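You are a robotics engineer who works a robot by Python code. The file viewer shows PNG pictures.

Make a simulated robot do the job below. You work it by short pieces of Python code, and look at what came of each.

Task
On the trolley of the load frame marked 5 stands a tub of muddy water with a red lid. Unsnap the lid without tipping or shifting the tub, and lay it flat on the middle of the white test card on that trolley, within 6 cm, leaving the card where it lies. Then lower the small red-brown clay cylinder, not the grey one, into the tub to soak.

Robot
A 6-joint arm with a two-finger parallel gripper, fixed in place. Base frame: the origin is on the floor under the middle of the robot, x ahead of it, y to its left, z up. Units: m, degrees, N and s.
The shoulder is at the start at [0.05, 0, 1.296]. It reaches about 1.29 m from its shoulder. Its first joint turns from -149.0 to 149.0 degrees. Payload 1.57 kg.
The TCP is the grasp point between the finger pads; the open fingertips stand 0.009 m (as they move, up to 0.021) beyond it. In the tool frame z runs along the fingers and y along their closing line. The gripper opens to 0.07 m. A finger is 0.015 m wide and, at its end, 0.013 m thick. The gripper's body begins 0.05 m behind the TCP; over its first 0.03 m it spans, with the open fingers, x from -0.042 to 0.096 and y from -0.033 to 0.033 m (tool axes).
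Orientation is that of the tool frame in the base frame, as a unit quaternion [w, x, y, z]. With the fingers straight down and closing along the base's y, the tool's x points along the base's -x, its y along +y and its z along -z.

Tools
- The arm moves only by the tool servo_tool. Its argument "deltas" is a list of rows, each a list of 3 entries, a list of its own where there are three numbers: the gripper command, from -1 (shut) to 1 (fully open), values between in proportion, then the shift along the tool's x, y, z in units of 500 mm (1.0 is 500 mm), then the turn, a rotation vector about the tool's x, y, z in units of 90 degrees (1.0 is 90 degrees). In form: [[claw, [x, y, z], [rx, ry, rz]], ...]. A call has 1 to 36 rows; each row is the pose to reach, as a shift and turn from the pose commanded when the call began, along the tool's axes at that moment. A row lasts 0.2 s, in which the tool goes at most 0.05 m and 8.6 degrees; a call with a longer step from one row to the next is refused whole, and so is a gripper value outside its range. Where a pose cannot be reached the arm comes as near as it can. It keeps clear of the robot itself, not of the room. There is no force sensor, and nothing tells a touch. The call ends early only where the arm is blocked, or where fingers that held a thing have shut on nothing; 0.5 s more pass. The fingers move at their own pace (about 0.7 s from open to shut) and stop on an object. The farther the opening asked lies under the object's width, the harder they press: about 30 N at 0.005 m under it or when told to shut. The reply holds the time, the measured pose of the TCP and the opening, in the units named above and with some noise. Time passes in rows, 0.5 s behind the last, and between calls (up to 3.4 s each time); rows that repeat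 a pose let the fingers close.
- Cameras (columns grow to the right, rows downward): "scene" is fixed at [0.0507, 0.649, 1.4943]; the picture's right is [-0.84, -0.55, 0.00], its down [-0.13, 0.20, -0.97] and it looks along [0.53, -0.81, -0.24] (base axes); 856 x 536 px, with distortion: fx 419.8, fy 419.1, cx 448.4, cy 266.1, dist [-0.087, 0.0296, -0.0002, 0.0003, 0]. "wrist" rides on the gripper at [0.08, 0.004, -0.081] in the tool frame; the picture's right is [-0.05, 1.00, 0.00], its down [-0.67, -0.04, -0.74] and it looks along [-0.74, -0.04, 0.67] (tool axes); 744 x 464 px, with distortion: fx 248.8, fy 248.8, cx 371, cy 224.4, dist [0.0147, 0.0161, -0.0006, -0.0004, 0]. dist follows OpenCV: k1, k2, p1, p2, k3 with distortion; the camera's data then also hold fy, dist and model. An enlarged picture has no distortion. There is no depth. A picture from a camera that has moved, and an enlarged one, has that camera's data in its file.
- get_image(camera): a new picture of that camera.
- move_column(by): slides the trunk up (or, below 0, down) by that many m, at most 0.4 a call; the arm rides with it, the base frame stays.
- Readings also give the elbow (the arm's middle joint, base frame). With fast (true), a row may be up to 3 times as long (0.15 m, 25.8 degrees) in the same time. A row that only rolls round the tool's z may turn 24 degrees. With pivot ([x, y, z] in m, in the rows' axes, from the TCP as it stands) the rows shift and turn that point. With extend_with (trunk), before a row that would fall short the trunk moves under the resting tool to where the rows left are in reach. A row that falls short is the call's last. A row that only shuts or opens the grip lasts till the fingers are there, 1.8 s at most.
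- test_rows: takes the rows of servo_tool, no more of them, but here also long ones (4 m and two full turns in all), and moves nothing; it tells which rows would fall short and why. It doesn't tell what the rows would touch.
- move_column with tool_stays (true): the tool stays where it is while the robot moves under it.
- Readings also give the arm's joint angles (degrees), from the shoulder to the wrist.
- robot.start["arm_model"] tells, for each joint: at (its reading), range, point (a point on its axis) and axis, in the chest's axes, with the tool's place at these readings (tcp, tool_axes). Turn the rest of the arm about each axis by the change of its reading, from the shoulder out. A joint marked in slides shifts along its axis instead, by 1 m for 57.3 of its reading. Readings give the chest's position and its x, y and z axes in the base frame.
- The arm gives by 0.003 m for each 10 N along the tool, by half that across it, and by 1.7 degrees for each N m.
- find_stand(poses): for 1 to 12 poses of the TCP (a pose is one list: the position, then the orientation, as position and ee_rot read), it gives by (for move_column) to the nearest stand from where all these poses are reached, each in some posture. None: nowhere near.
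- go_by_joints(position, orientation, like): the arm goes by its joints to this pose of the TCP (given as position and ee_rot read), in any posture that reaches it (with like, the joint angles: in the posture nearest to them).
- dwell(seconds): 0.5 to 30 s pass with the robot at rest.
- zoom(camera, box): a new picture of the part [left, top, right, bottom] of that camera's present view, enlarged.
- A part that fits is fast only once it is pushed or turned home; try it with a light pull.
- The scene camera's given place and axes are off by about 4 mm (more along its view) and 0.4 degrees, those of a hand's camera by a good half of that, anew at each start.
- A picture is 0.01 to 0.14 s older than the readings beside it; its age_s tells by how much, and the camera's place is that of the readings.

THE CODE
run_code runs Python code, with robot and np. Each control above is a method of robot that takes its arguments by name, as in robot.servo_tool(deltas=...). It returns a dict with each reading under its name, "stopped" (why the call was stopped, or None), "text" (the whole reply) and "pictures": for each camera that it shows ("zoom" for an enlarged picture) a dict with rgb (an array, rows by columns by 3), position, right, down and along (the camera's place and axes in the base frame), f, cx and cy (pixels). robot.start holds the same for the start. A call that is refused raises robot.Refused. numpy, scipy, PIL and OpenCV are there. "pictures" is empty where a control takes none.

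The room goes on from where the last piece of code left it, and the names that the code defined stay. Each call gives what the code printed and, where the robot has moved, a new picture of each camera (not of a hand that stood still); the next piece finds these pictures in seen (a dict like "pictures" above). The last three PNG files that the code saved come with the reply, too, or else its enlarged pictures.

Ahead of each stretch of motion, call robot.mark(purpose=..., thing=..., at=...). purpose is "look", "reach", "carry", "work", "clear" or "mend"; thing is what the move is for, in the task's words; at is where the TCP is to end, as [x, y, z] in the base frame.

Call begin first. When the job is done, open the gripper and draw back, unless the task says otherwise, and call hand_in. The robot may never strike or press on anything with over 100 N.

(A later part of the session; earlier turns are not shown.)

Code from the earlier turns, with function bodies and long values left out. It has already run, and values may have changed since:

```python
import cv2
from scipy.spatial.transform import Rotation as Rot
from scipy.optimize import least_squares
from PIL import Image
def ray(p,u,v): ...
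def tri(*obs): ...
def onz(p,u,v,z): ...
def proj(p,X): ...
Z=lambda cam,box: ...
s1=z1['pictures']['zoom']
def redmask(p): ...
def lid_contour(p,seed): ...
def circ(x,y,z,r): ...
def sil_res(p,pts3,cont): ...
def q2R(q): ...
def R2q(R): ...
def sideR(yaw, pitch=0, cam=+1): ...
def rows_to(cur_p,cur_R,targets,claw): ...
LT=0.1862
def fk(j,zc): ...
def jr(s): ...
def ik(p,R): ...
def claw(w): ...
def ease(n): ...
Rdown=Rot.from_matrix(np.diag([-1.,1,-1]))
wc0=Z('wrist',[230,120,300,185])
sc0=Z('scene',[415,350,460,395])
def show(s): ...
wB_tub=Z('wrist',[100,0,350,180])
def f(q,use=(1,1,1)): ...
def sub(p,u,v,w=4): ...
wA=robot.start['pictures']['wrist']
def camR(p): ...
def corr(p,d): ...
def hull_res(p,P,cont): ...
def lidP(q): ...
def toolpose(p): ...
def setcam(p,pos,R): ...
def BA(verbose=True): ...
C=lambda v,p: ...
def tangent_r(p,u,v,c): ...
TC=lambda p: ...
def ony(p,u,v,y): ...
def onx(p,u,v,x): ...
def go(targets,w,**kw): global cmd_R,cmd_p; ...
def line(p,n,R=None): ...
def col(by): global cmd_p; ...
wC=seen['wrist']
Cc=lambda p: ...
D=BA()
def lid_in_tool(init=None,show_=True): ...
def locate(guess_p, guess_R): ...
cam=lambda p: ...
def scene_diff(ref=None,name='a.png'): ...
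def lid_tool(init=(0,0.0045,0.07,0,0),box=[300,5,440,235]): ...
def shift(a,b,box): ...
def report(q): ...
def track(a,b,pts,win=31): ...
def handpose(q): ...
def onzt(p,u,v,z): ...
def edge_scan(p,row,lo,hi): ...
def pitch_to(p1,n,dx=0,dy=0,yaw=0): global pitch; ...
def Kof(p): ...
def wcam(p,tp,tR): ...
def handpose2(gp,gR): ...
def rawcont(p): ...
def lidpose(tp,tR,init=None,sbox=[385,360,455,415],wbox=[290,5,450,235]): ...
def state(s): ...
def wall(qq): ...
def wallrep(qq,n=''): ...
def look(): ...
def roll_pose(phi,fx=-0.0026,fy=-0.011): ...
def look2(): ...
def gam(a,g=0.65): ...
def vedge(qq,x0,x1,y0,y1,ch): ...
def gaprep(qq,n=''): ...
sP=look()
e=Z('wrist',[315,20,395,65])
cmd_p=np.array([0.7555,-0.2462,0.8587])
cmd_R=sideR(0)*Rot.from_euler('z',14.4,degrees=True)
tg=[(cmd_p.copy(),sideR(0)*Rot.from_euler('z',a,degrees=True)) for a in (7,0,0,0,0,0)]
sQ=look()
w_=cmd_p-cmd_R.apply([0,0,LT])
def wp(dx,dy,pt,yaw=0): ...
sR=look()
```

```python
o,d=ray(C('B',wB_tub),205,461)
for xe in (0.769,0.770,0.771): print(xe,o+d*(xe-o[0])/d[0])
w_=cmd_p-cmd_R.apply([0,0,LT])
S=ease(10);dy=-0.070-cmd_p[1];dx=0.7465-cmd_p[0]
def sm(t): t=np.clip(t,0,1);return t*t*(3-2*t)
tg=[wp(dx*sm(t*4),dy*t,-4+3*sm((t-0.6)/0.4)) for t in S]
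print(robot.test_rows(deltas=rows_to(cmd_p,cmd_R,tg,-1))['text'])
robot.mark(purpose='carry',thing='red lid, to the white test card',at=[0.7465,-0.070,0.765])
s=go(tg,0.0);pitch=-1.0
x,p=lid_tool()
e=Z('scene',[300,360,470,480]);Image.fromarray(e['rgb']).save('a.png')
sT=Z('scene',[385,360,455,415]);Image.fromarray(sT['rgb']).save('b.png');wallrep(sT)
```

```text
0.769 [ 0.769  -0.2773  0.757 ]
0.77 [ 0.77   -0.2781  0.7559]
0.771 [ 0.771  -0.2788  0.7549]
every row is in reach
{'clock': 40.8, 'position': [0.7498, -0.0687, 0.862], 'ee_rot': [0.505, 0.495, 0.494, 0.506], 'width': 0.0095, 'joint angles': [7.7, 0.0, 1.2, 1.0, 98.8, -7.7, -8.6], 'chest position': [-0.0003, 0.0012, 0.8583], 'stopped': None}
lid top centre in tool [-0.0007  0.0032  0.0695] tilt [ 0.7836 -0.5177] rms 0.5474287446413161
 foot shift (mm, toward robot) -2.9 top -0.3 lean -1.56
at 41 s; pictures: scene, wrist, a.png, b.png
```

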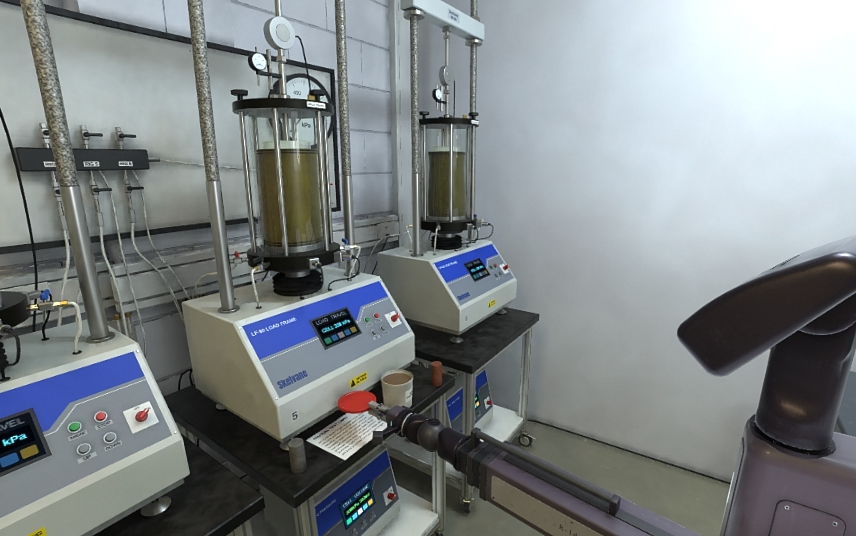

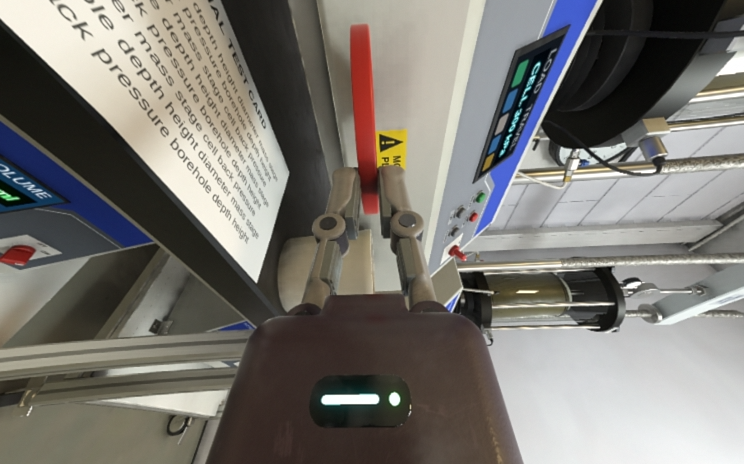

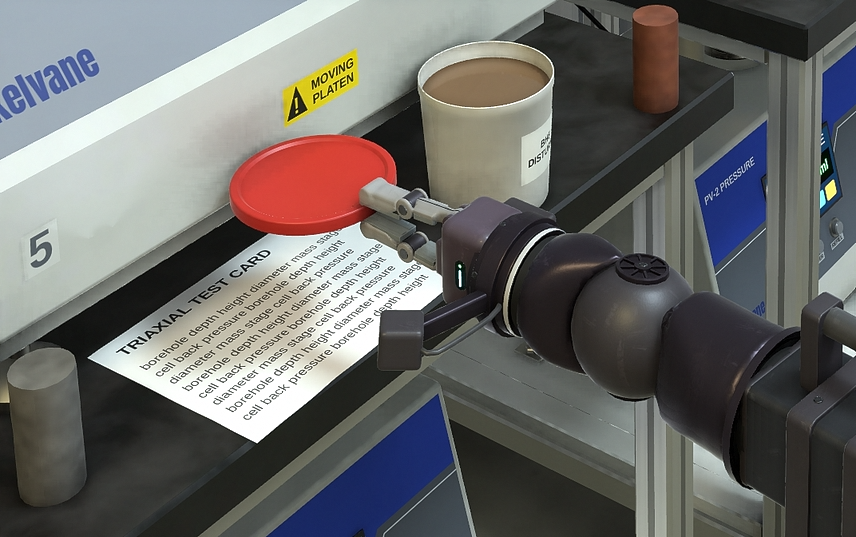

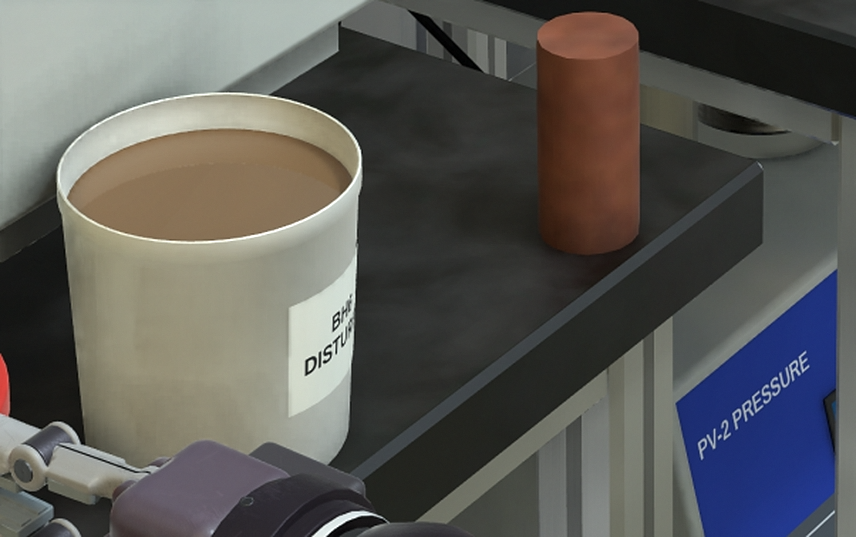

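```python
def locate2(gp,gR,names,win=22):
    obs=[]
    for n in names:
        uv=proj(wcam(wC,gp,gR),D['L'][n])[0]
        if not(15<uv[0]<729 and 15<uv[1]<449): continue
        p=Z('wrist',[int(max(0,uv[0]-90)),int(max(0,uv[1]-56)),int(min(744,uv[0]+90)),int(min(464,uv[1]+56))])
        u=proj(wcam(p,gp,gR),D['L'][n])[0]
        a=p['rgb'].astype(np.float32)
        g=np.ascontiguousarray(a[...,2]) if n[:2]=='MP' else a.mean(2)
        c=cv2.cornerSubPix(g,np.array([[u]],np.float32),(win,win),(-1,-1),(3,40,0.01))
        c=cv2.cornerSubPix(g,c,(6,6),(-1,-1),(3,40,0.01))[0,0]
        print(n,u,c);obs.append((n,p,c))
    r=least_squares(lambda x:np.concatenate([(proj(wcam(p,gp+x[:3],Rot.from_rotvec(x[3:])*gR),D['L'][n])[0]-c)/0.7 for n,p,c in obs]+[x/np.array([.0015]*3+[.003]*3)]),np.zeros(6),x_scale=0.001,loss='soft_l1')
    tp,tR=gp+r.x[:3],Rot.from_rotvec(r.x[3:])*gR
    print('tool',tp,'z axis',tR.apply([0,0,1]),'x axis',tR.apply([1,0,0]),'res',np.round(r.fun,1));return tp,tR
print(toolpose(seen['wrist'])[0],cmd_p)
tp,tR=locate2(np.array(s['position']),q2R(s['ee_rot']),['C3','C4','MP_T','MP_B'][:2])
print('tip',tp+tR.apply([0,-0.005,0.021]))
e=Z('wrist',[150,130,330,310]);Image.fromarray(gam(e['rgb'])).save('a.png')
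```

```text
[ 0.7517 -0.07    0.864 ] [ 0.7469 -0.07    0.8619]
C3 [371.5857 234.2218] [369.7513 228.7849]
C4 [369.24   231.8932] [364.8917 227.7588]
tool [ 0.75   -0.0705  0.8621] z axis [ 0.9998 -0.0007  0.021 ] x axis [0.0006 1.     0.0014] res [-0.2  0.2  0.1 -0.1  0.1 -1.2  0.1 -0.2  0.3 -0.2]
tip [ 0.7711 -0.0705  0.8575]
at 41 s; pictures: a.png
```

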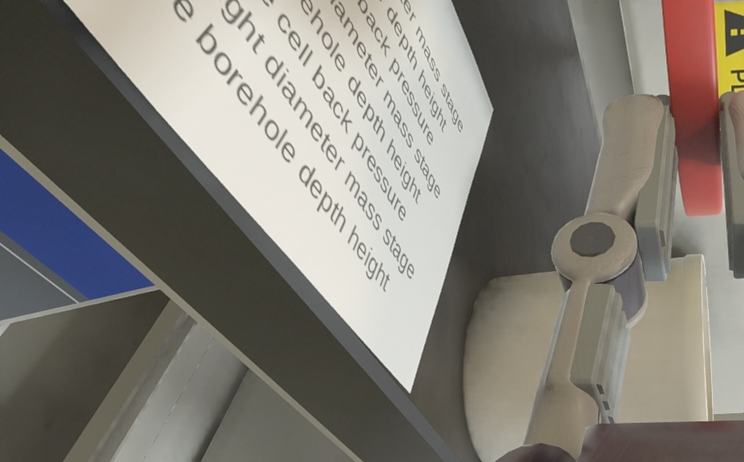

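```python
s=go([(cmd_p+[-0.004,0,0],cmd_R)],0.0)
tp,tR=locate2(np.array(s['position']),q2R(s['ee_rot']),['C3','C4'])
tip=tp+tR.apply([0,-0.005,0.021]);print('tip',tip)
if tip[0]<0.7685:
    s=col(-0.094)
    tp,tR=locate2(np.array(s['position']),q2R(s['ee_rot']),['MP_T','MP_B','SW_BL'],win=14)
    x,p=lid_tool()
    e=Z('wrist',[280,10,470,240]);Image.fromarray(gam(e['rgb'])).save('a.png')
    e=Z('wrist',[310,130,430,225]);Image.fromarray(gam(e['rgb'])).save('b.png')
    e=Z('scene',[295,395,405,470]);Image.fromarray(e['rgb']).save('c.png')
```

```text
{'clock': 41.4, 'position': [0.7437, -0.0702, 0.8618], 'ee_rot': [0.505, 0.495, 0.494, 0.506], 'width': 0.0095, 'joint angles': [7.8, 0.0, 1.1, 0.9, 98.5, -7.8, -8.3], 'chest position': [-0.0003, 0.0012, 0.8583], 'stopped': None}
C3 [370.5863 234.1336] [369.2314 234.6692]
C4 [367.3733 230.9963] [363.6506 234.698 ]
tool [ 0.745  -0.0708  0.862 ] z axis [0.9998 0.     0.021 ] x axis [-0.      1.      0.0016] res [-0.2  0.1  0.2 -0.1  0.9 -0.4  0.1 -0.1  0.3  0. ]
tip [ 0.7661 -0.0708  0.8574]
{'clock': 43.0, 'position': [0.7438, -0.0702, 0.769], 'ee_rot': [0.505, 0.495, 0.494, 0.506], 'width': 0.0095, 'joint angles': [7.8, 0.0, 1.1, 0.9, 98.4, -7.8, -8.2], 'chest position': [0.0003, -0.0002, 0.7651], 'stopped': None}
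MP_T [379.6962 234.3816] [391.5771 235.7139]
MP_B [376.3456 232.6768] [381.2255 233.4411]
SW_BL [378.2079 232.5645] [391.9412 231.1569]
tool [ 0.7454 -0.0695  0.7684] z axis [ 0.9998 -0.0018  0.0208] x axis [0.0015 0.9999 0.0147] res [-1.4 -1.8  7.1  0.4 -0.4  0.7  1.1  0.5 -0.4  4.2  0.4 -0.5]
lid top centre in tool [0.0004 0.0035 0.0683] tilt [ 0.4415 -0.6124] rms 0.5197057263067693
at 43 s; pictures: scene, wrist, a.png, b.png, c.png
```

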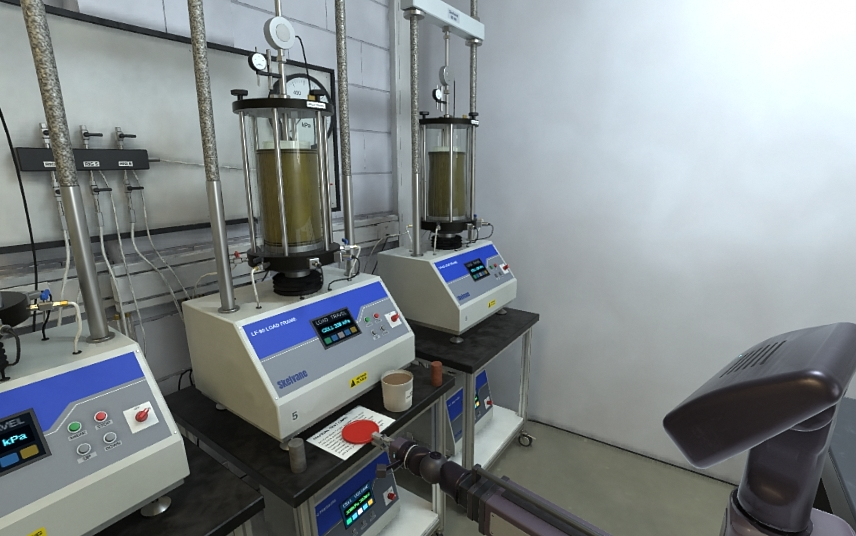

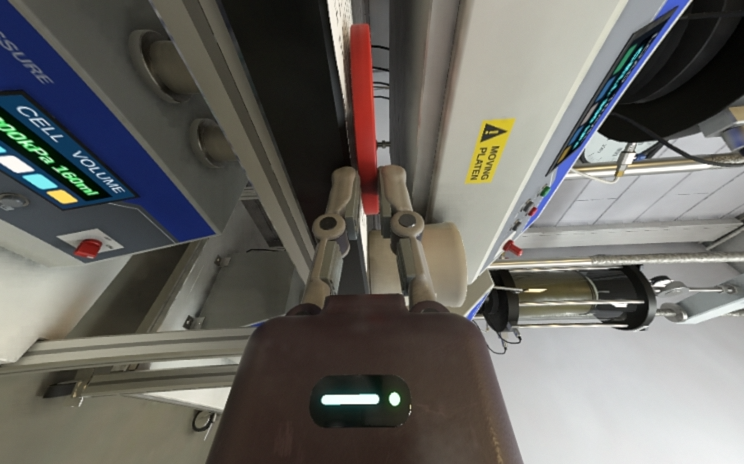

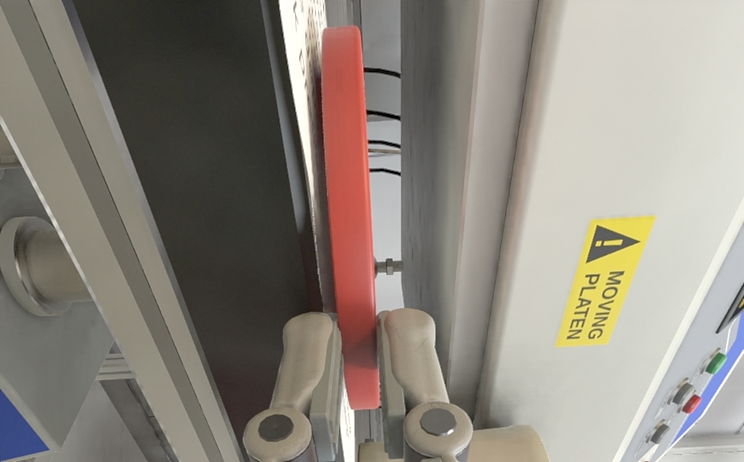

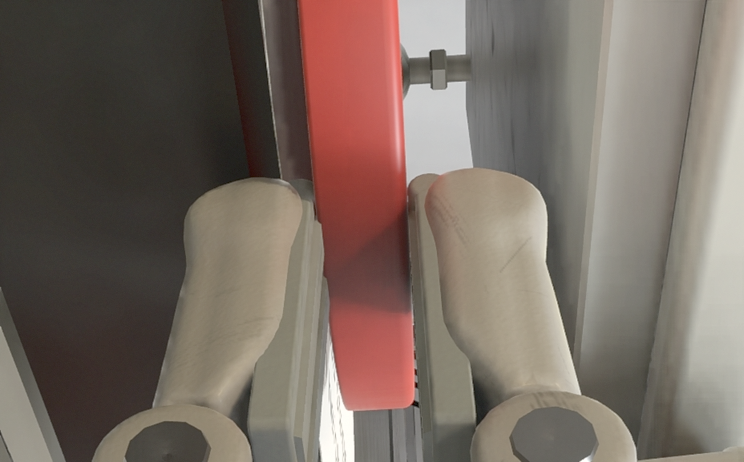

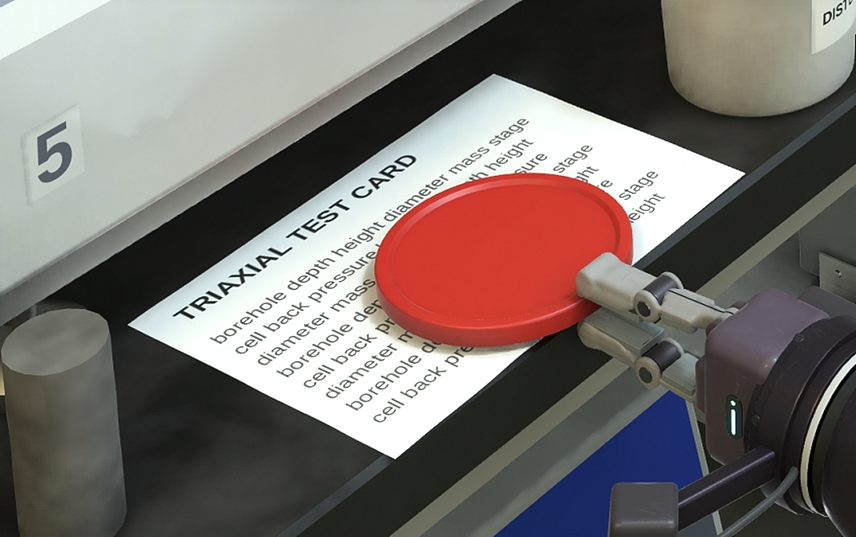

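```python
s=col(-0.0032)
x,p=lid_tool()
e=Z('wrist',[310,130,430,225]);Image.fromarray(gam(e['rgb'])).save('a.png')
def cylcont(p,seed):
    a=p['rgb'].astype(float);m=((a[...,0]>1.3*a[...,1])&(a[...,0]>1.4*a[...,2])&(a[...,0]>45)).astype(np.uint8)
    n,l=cv2.connectedComponents(m);mm=(l==l[seed[1],seed[0]]).astype(np.uint8)
    return max(cv2.findContours(mm,cv2.RETR_EXTERNAL,cv2.CHAIN_APPROX_NONE)[0],key=len)[::3,0].astype(float)
g0=np.array([0.80,-0.428,0.80])
obs=[(C('S',sc0),),(C('A',wc0),)]
obs=[(o[0],cylcont(o[0],tuple(int(v) for v in proj(o[0],g0)[0]))) for o in obs]
f=lambda q:np.concatenate([hull_res(p,np.vstack([circ(q[0],q[1],q[2],q[3]),circ(q[0],q[1],q[4],q[3])]),c)+0.5 for p,c in obs])
r=least_squares(f,[0.8,-0.428,0.83,0.018,0.7595],x_scale=0.001,loss='soft_l1');CY=r.x;print('cyl',CY,np.std(r.fun))
ps=C('S',sT)
rim=np.array([(57,180),(75,139),(130,108),(225,93),(300,103),(350,133),(362,160),(345,197),(280,231),(190,243),(110,232),(68,207)],float)
r=least_squares(lambda q:hull_res(ps,circ(q[0],q[1],0.857,q[2]),rim),[0.824,-0.247,0.049],x_scale=0.001);print('rim',r.x,np.std(r.fun))
r=least_squares(lambda q:hull_res(ps,circ(0.8238,q[0],q[1],q[2]),rim),[-0.247,0.857,0.049],x_scale=0.001);print('rim',r.x,np.std(r.fun))
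for z in (0.840,0.843,0.846): print(z,[round(float(np.linalg.norm(onz(ps,*uv,z)[:2]-[0.8238,-0.2467])),4) for uv in [(225,129),(140,141),(300,140)]])
for uv in [(88,455),(130,492),(205,506),(290,492),(348,440)]: print(np.linalg.norm(onz(C('S',sR),*uv,0.7595)[:2]-[0.8238,-0.2467]))
Image.fromarray(wc0['rgb']).save('b.png');Image.fromarray(sc0['rgb']).save('c.png')
```

```text
{'clock': 43.6, 'position': [0.7443, -0.0702, 0.7651], 'ee_rot': [0.506, 0.495, 0.494, 0.506], 'width': 0.0095, 'joint angles': [7.8, 0.0, 1.1, 0.9, 99.3, -7.9, -9.1], 'chest position': [-0.0009, -0.0005, 0.7604], 'stopped': None}
lid top centre in tool [-0.      0.0035  0.0688] tilt [ 0.408 -0.5  ] rms 0.6598262302961642
cyl [ 0.7969 -0.4223  0.8364  0.0183  0.7597] 0.682823376968891
rim [ 0.8227 -0.246   0.0492] 0.7449491933054502
rim [-0.2473  0.8561  0.0492] 0.7449491934032566
0.84 [0.055, 0.0549, 0.0536]
0.843 [0.0494, 0.0498, 0.049]
0.846 [0.0438, 0.0448, 0.0447]
0.042402624141904405
0.041468916617291976
0.04172167050349734
0.04371774173358823
0.04395130805625473
at 44 s; pictures: scene, wrist, a.png, b.png, c.png
```

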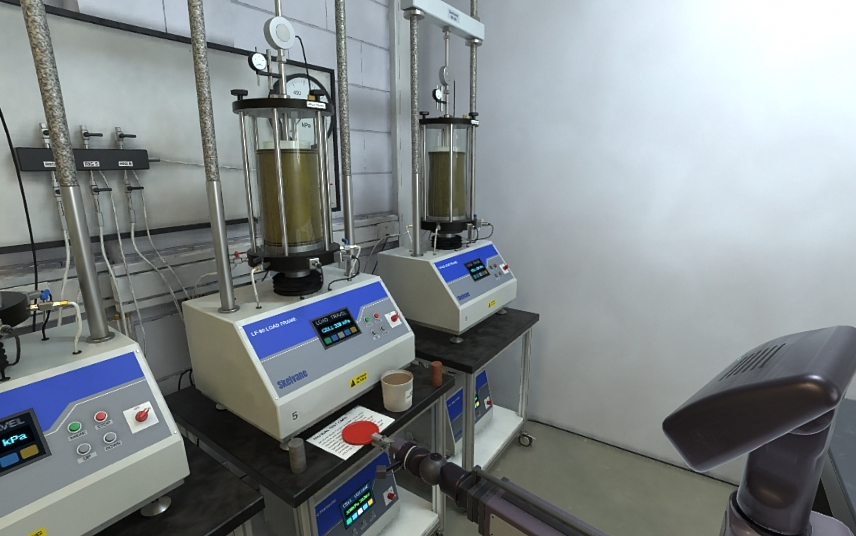

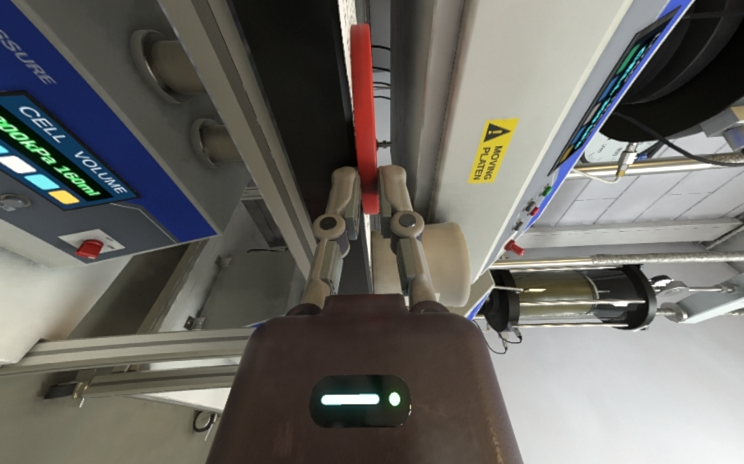

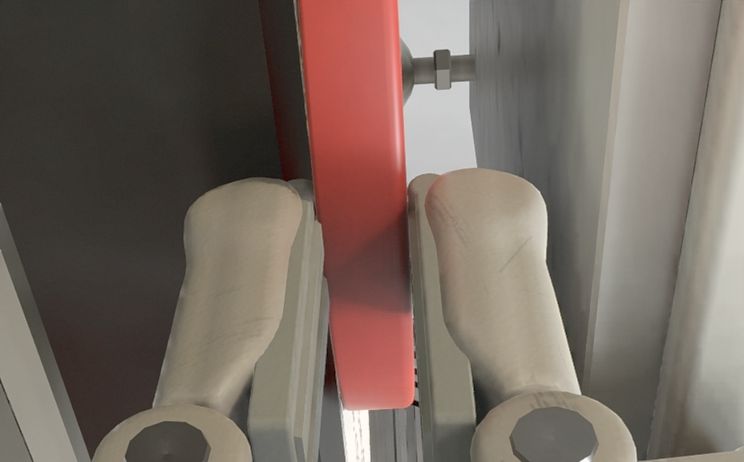

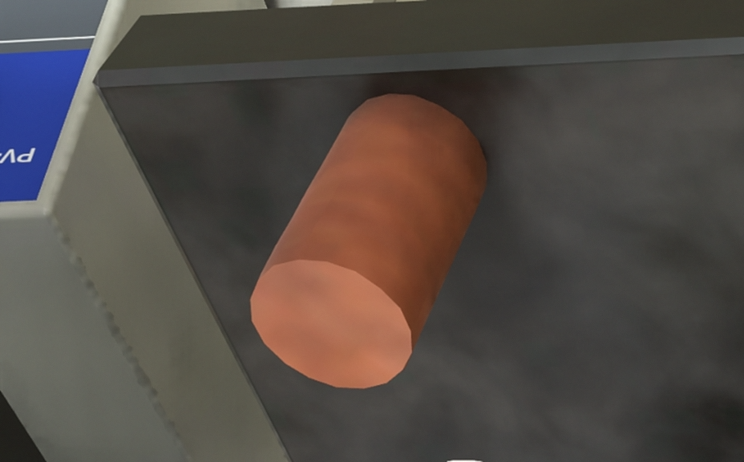

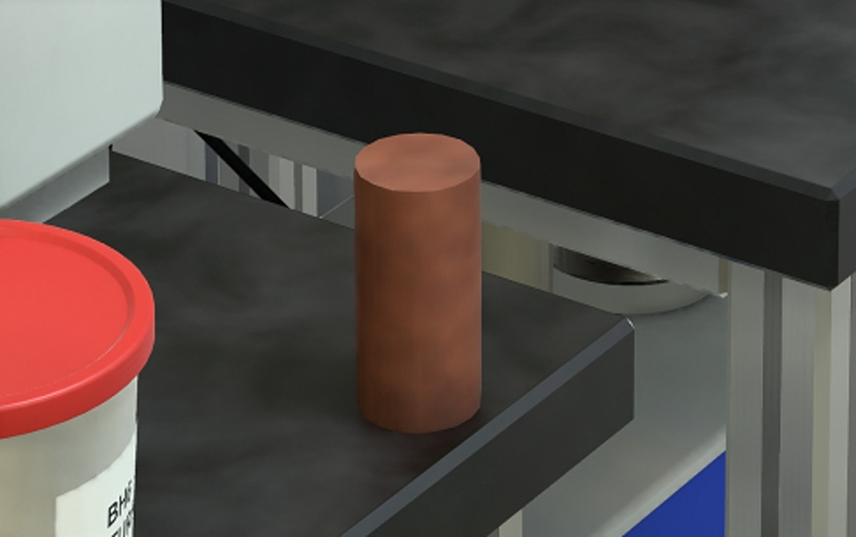

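```python
robot.mark(purpose='clear',thing='red lid',at=[0.727,-0.070,0.765])
s=go([(cmd_p,cmd_R),(cmd_p+[-0.003,0,0],cmd_R),(cmd_p+[-0.018,0,0],cmd_R)],[0.018,0.024,0.03])
scard1=Z('scene',[295,395,405,470])
if s['position'][0]<0.735:
    robot.mark(purpose='reach',thing='small red-brown clay cylinder',at=[0.797,-0.4223,0.8435])
    s=col(1.0295-0.7609)
    scard1=Z('scene',[295,395,405,470])
Image.fromarray(scard1['rgb']).save('a.png')
```

```text
{'clock': 44.9, 'position': [0.7256, -0.0716, 0.7654], 'ee_rot': [0.504, 0.495, 0.494, 0.506], 'width': 0.0304, 'joint angles': [8.2, 0.0, 0.5, 0.3, 98.3, -8.2, -8.1], 'chest position': [-0.0008, -0.0005, 0.7607], 'stopped': None}
{'clock': 48.3, 'position': [0.7275, -0.07, 1.034], 'ee_rot': [0.505, 0.495, 0.494, 0.506], 'width': 0.0304, 'joint angles': [8.1, 0.0, 0.5, 0.4, 98.4, -8.1, -8.2], 'chest position': [0.0003, 0.0007, 1.0315], 'stopped': None}
at 48 s; pictures: scene, wrist, a.png
```

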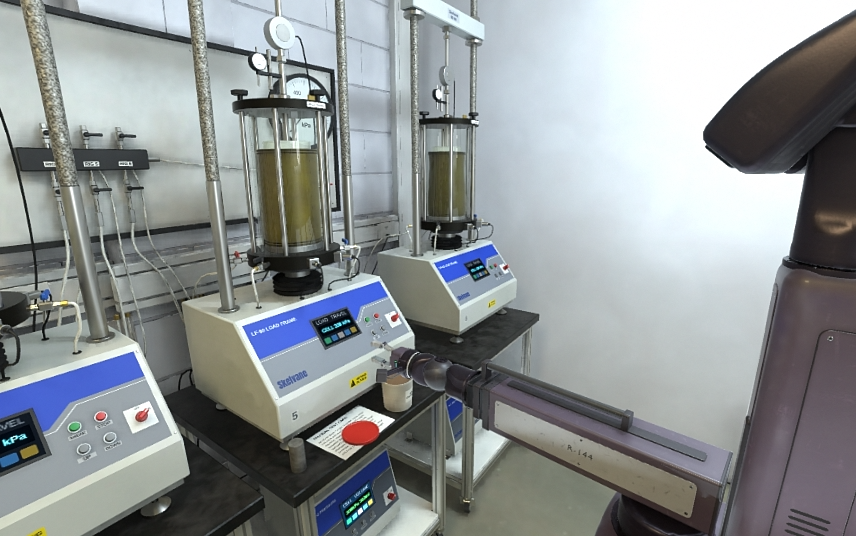

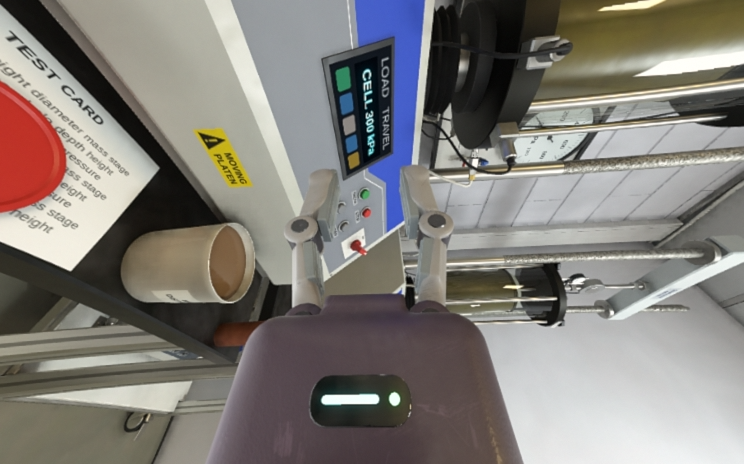

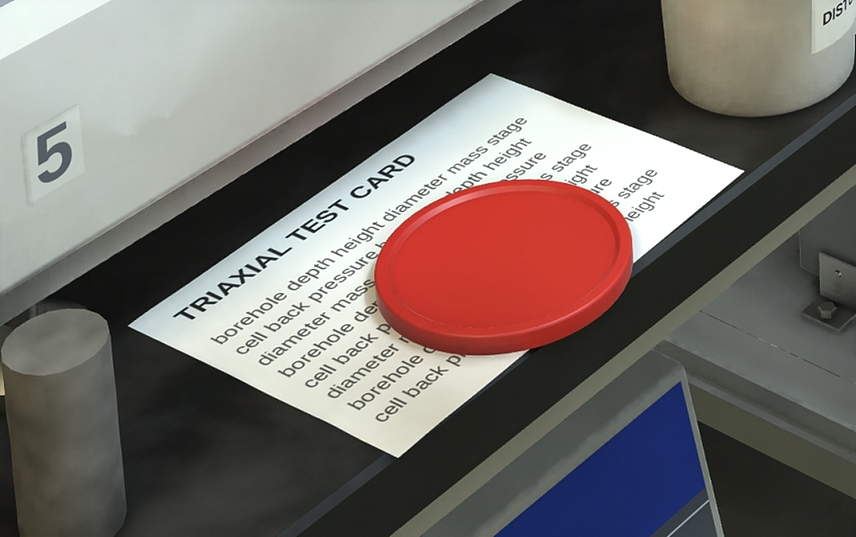

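```python
zc=1.0305
ja=np.array([8.15,0.4950,98.35,-8.15,-8.2])
cmd_p,cmd_R=fk(ja,zc);print(cmd_p,R2q(cmd_R))
W0=np.array([0.05+ja[1]*np.cos(np.radians(ja[0])),-ja[1]*np.sin(np.radians(ja[0]))]);W3=np.array([0.797,-0.4223])
W1=W0+[0.01,-0.16];W2=np.array([0.62,-0.4223])
jb,_=ik([W3[0],W3[1],zc-LT],Rdown)
S=ease(22);tg=[]
for t in S:
    W=(1-t)**3*W0+3*t*(1-t)**2*W1+3*t*t*(1-t)*W2+t**3*W3
    j1=-np.degrees(np.arctan2(W[1],W[0]-0.05));r_=np.hypot(W[1],W[0]-0.05)
    u=min(1,t/0.88)
    tg.append(fk([j1,r_,ja[2]*(1-u),ja[3]+(-90-ja[3])*u,ja[4]*(1-u)-j1*u],zc))
print(np.round([t[0] for t in tg],3))
print(max((tg[i][1].inv()*tg[i+1][1]).magnitude()*57.3 for i in range(len(tg)-1)),max(np.linalg.norm(tg[i][0]-tg[i+1][0]) for i in range(len(tg)-1)))
ws=[0.03+0.04*min(1,t/0.7) for t in S]
print(robot.test_rows(deltas=rows_to(cmd_p,cmd_R,tg,[claw(w) for w in ws]))['text'])
print('neighbour trolley corner',tri((C('S',s1),757,142),(C('A',wA),168,120)))
```

```text
[ 0.7262 -0.0705  1.0343] [0.5052017095844645, 0.49548278274488283, 0.4941692714100988, 0.5050393804747643]
[[ 0.727 -0.076  1.034]
 [ 0.728 -0.088  1.032]
 [ 0.731 -0.106  1.028]
 [ 0.734 -0.125  1.02 ]
 [ 0.737 -0.144  1.01 ]
 [ 0.74  -0.163  0.998]
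 [ 0.744 -0.184  0.984]
 [ 0.746 -0.204  0.968]
 [ 0.748 -0.225  0.952]
 [ 0.749 -0.247  0.935]
 [ 0.75  -0.268  0.918]
 [ 0.749 -0.29   0.902]
 [ 0.748 -0.311  0.888]
 [ 0.745 -0.332  0.874]
 [ 0.743 -0.352  0.863]
 [ 0.741 -0.371  0.854]
 [ 0.739 -0.389  0.848]
 [ 0.738 -0.406  0.845]
 [ 0.747 -0.417  0.844]
 [ 0.771 -0.421  0.844]
 [ 0.788 -0.422  0.844]
 [ 0.797 -0.422  0.844]]
7.7364782104752 0.027262445230459002
every row is in reach
neighbour trolley corner (array([ 0.7429, -0.5746,  0.7729]), [1.0506102242226942e-05, 1.0506102242035316e-05])
at 48 s; pictures: scene, wrist
```

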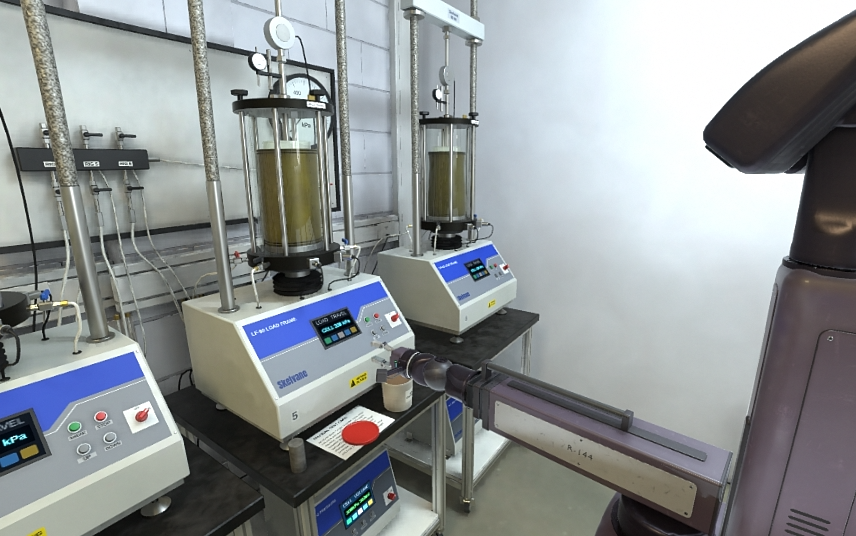

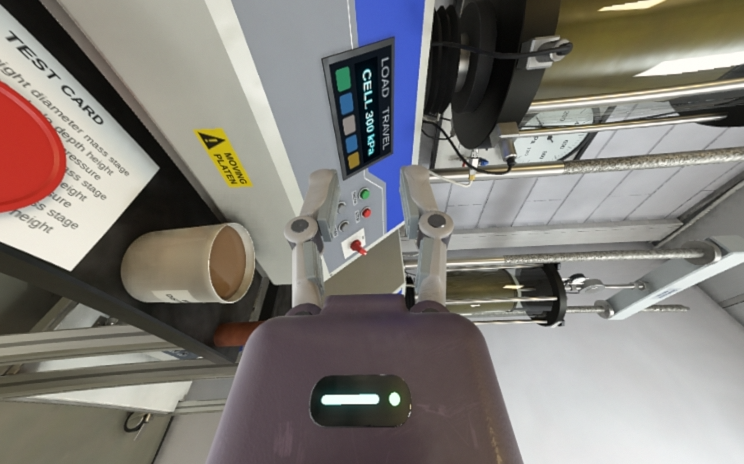

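```python
def dcyl(P,c,r,top):
    dr=np.maximum(np.linalg.norm(P[:,:2]-c,axis=1)-r,0);dz=np.maximum(P[:,2]-top,0);return np.hypot(dr,dz).min()
FP=np.array([[x,sy*y,z] for x in (-.009,.009) for sy in (-1,1) for y in (.035,.053) for z in (.012,-.01,-.035)]+[[x,y,z] for x in (-.042,0,.096) for y in (-.033,.033) for z in (-.05,-.08)])
cl=np.array([[dcyl(R.apply(FP)+p,[0.8235,-0.2468],0.05,0.857),dcyl(R.apply(FP)+p,CY[:2],0.019,0.837)] for p,R in tg]);print(cl.min(0))
if cl.min()>0.012:
    s=go(tg,ws)
    e=Z('wrist',[260,110,490,260]);Image.fromarray(gam(e['rgb'],0.8)).save('a.png')
    es=Z('scene',[405,330,475,395]);Image.fromarray(es['rgb']).save('b.png')
    pe=TC(e);c=cylcont(pe,tuple(int(v) for v in proj(pe,[0,0,0.03])[0]))
    r=least_squares(lambda q:hull_res(pe,np.vstack([circ(q[0],q[1],q[2],q[3]),circ(q[0],q[1],q[2]+0.0762,q[3])]),c)+0.5,[0,0,0.008,0.0185],x_scale=0.001,loss='soft_l1');print('cyl in tool',r.x,np.std(r.fun))
```

```text
[0.0305 0.0158]
{'clock': 53.1, 'position': [0.7973, -0.4226, 0.8429], 'ee_rot': [0.0, 0.004, 1.0, 0.0], 'width': 0.0695, 'joint angles': [29.5, 0.0, 10.9, 10.8, 0.0, -90.0, -29.2], 'chest position': [-0.0007, -0.001, 1.0304], 'stopped': None}
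cyl in tool [-0.0325 -0.0013  0.0448  0.0262] 5.166899648386831
at 53 s; pictures: scene, wrist, a.png, b.png
```

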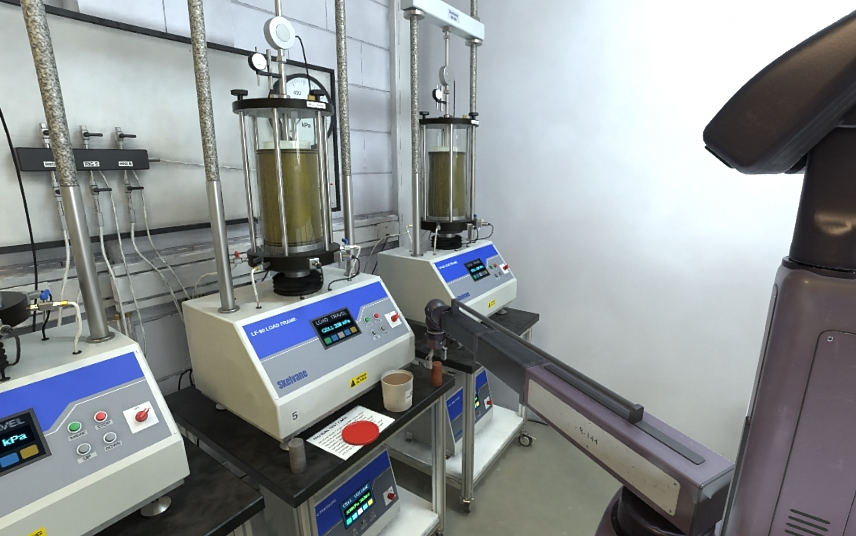

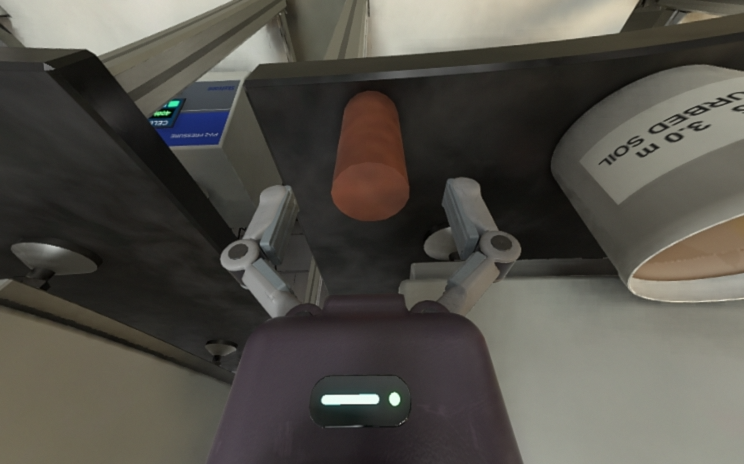

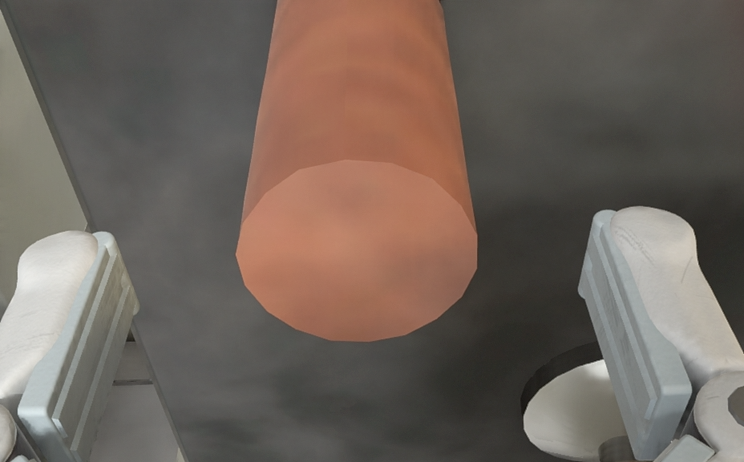

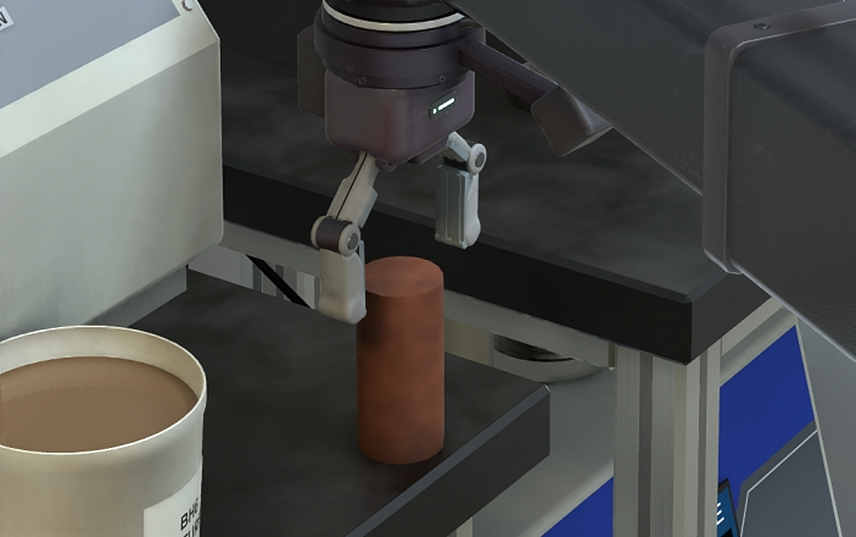

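```python
def cyl_tool():
    pe=TC(Z('wrist',[290,75,450,235]));c=cylcont(pe,tuple(int(v) for v in proj(pe,[0,0,0.03])[0]))
    h=cv2.convexHull(c.astype(np.float32));c=np.array([x for x in c if cv2.pointPolygonTest(h,(x[0],x[1]),True)<1.5])
    r=least_squares(lambda q:hull_res(pe,np.vstack([circ(q[0],q[1],q[2],q[3]),circ(q[0],q[1],q[2]+0.0765,q[3])]),c)+0.5,[0,0,0.008,0.0185],x_scale=0.001,loss='soft_l1');print('cyl in tool',r.x,np.std(r.fun));return r.x
ct=cyl_tool()
if np.abs(ct[:2]).max()<0.004:
    tgt=cmd_p+cmd_R.apply([ct[0],ct[1],0]) if np.abs(ct[:2]).max()>0.001 else cmd_p
    s=go([(tgt,cmd_R)]*4,[0.055,0.043,0.038,0.033])
    ct=cyl_tool()
    e=Z('wrist',[260,80,490,260]);Image.fromarray(gam(e['rgb'],0.8)).save('a.png')
    es=Z('scene',[405,330,475,395]);Image.fromarray(es['rgb']).save('b.png')
```

```text
cyl in tool [-0.0001  0.0006  0.0082  0.0186] 0.7385336416586973
{'clock': 55.3, 'position': [0.7971, -0.4224, 0.843], 'ee_rot': [0.0, 0.004, 1.0, 0.0], 'width': 0.0364, 'joint angles': [29.5, 0.0, 10.9, 10.7, 0.1, -90.0, -29.2], 'chest position': [-0.0008, -0.001, 1.0305], 'stopped': None}
cyl in tool [-0.0001 -0.0001  0.008   0.0185] 0.7144635210588854
at 55 s; pictures: scene, wrist, a.png, b.png
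```

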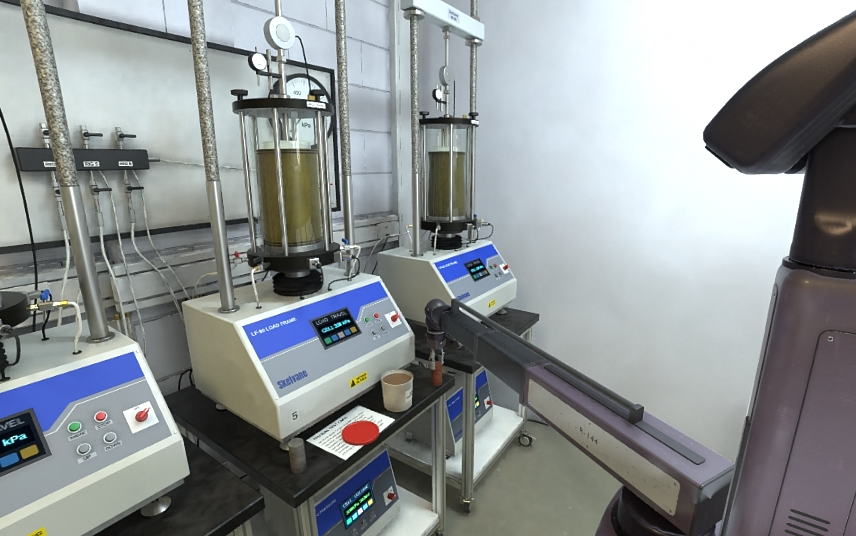

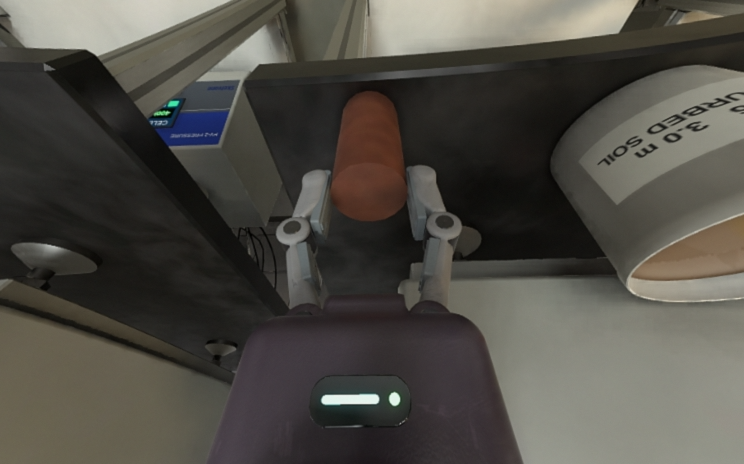

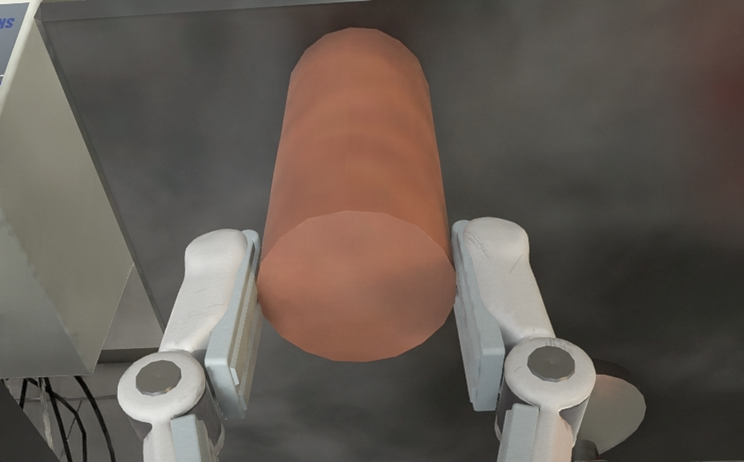

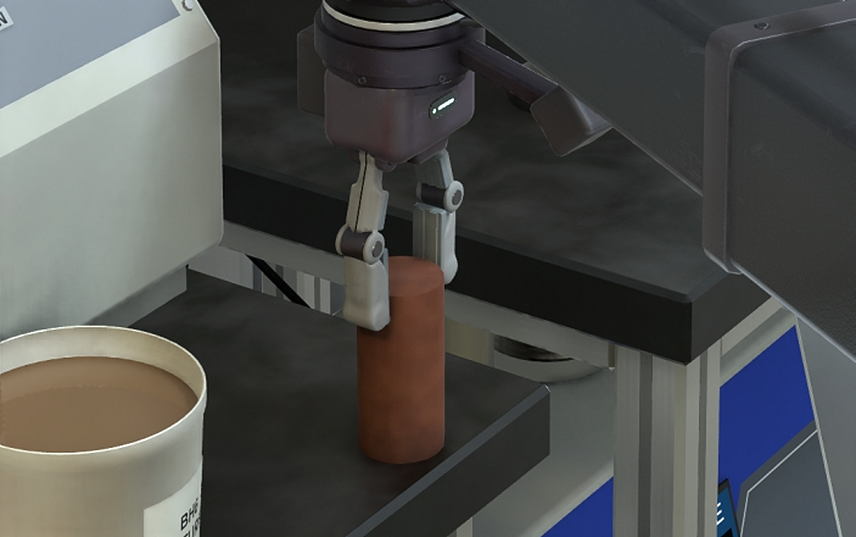

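```python
robot.mark(purpose='carry',thing='small red-brown clay cylinder, into the tub',at=[0.8215,-0.2468,0.847])
s=col(0.115)
ct=cyl_tool()
if s['width']>0.035 and abs(ct[2]-0.008)<0.003:
    s=go(line([0.8215,-0.2468,cmd_p[2]],9),0.033)
    ct=cyl_tool()
    e=Z('wrist',[260,70,490,260]);Image.fromarray(gam(e['rgb'],0.8)).save('a.png')
    es=Z('scene',[330,280,480,420]);Image.fromarray(es['rgb']).save('b.png')
    sU=Z('scene',[372,350,432,415])
```

```text
{'clock': 57.0, 'position': [0.7963, -0.4225, 0.9598], 'ee_rot': [0.0, 0.004, 1.0, 0.0], 'width': 0.0364, 'joint angles': [29.5, 0.0, 10.9, 10.7, 0.0, -90.0, -29.2], 'chest position': [-0.0001, 0.0, 1.145], 'stopped': None}
cyl in tool [-0.0003 -0.0001  0.0083  0.0186] 0.8918027465693845
{'clock': 59.3, 'position': [0.8202, -0.2437, 0.9581], 'ee_rot': [0.0, 0.004, 1.0, 0.0], 'width': 0.0364, 'joint angles': [17.7, 0.0, 9.5, 9.3, 0.0, -90.0, -17.4], 'chest position': [-0.0001, -0.0007, 1.1451], 'stopped': None}
cyl in tool [-182933.6276  -13304.8873  268365.4458  102929.4773] 17.603106598778446
at 59 s; pictures: scene, wrist, a.png, b.png
```

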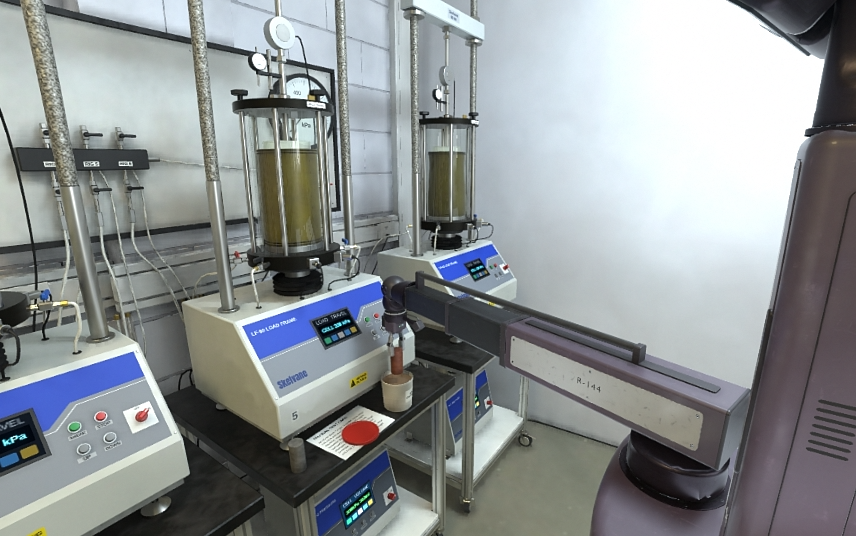

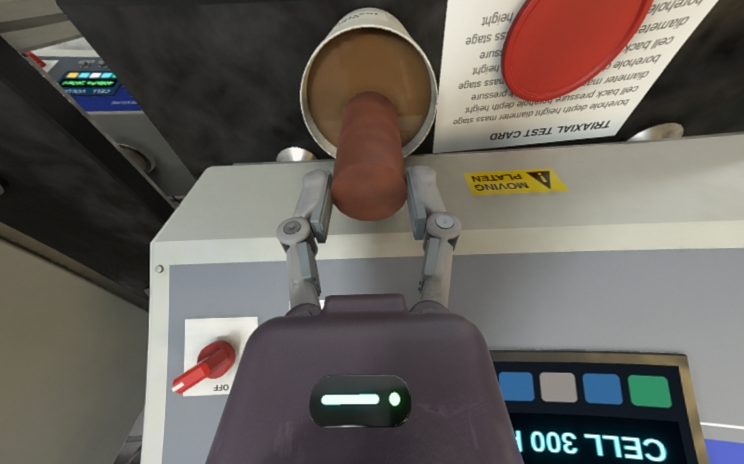

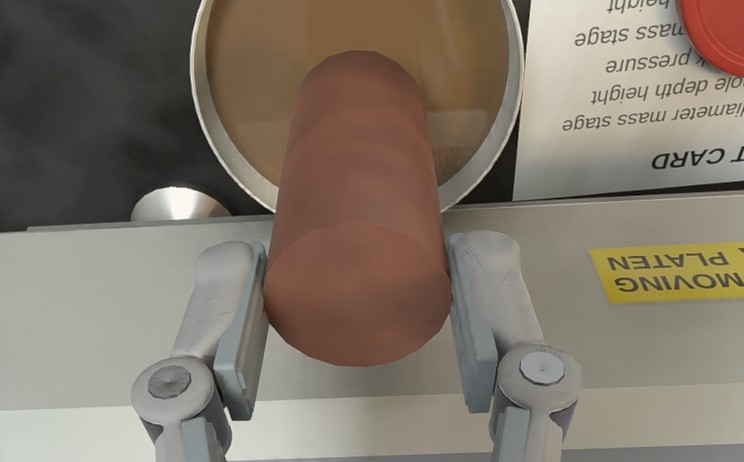

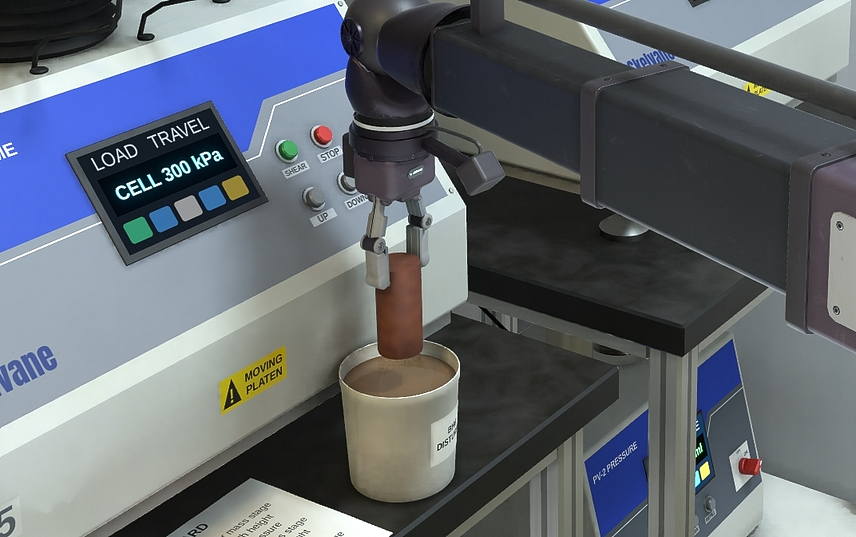

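```python
s=col(-0.088)
sV=Z('scene',[372,350,432,415])
Image.fromarray(sU['rgb']).save('a.png');Image.fromarray(sV['rgb']).save('b.png')
eV=Z('wrist',[260,70,490,260]);Image.fromarray(gam(eV['rgb'],0.8)).save('c.png')
```

```text
{'clock': 60.7, 'position': [0.82, -0.2465, 0.8708], 'ee_rot': [0.0, 0.004, 1.0, 0.0], 'width': 0.0364, 'joint angles': [17.7, 0.0, 9.5, 9.3, 0.0, -90.0, -17.5], 'chest position': [-0.0002, 0.0001, 1.057], 'stopped': None}
at 61 s; pictures: scene, wrist, a.png, b.png, c.png
```

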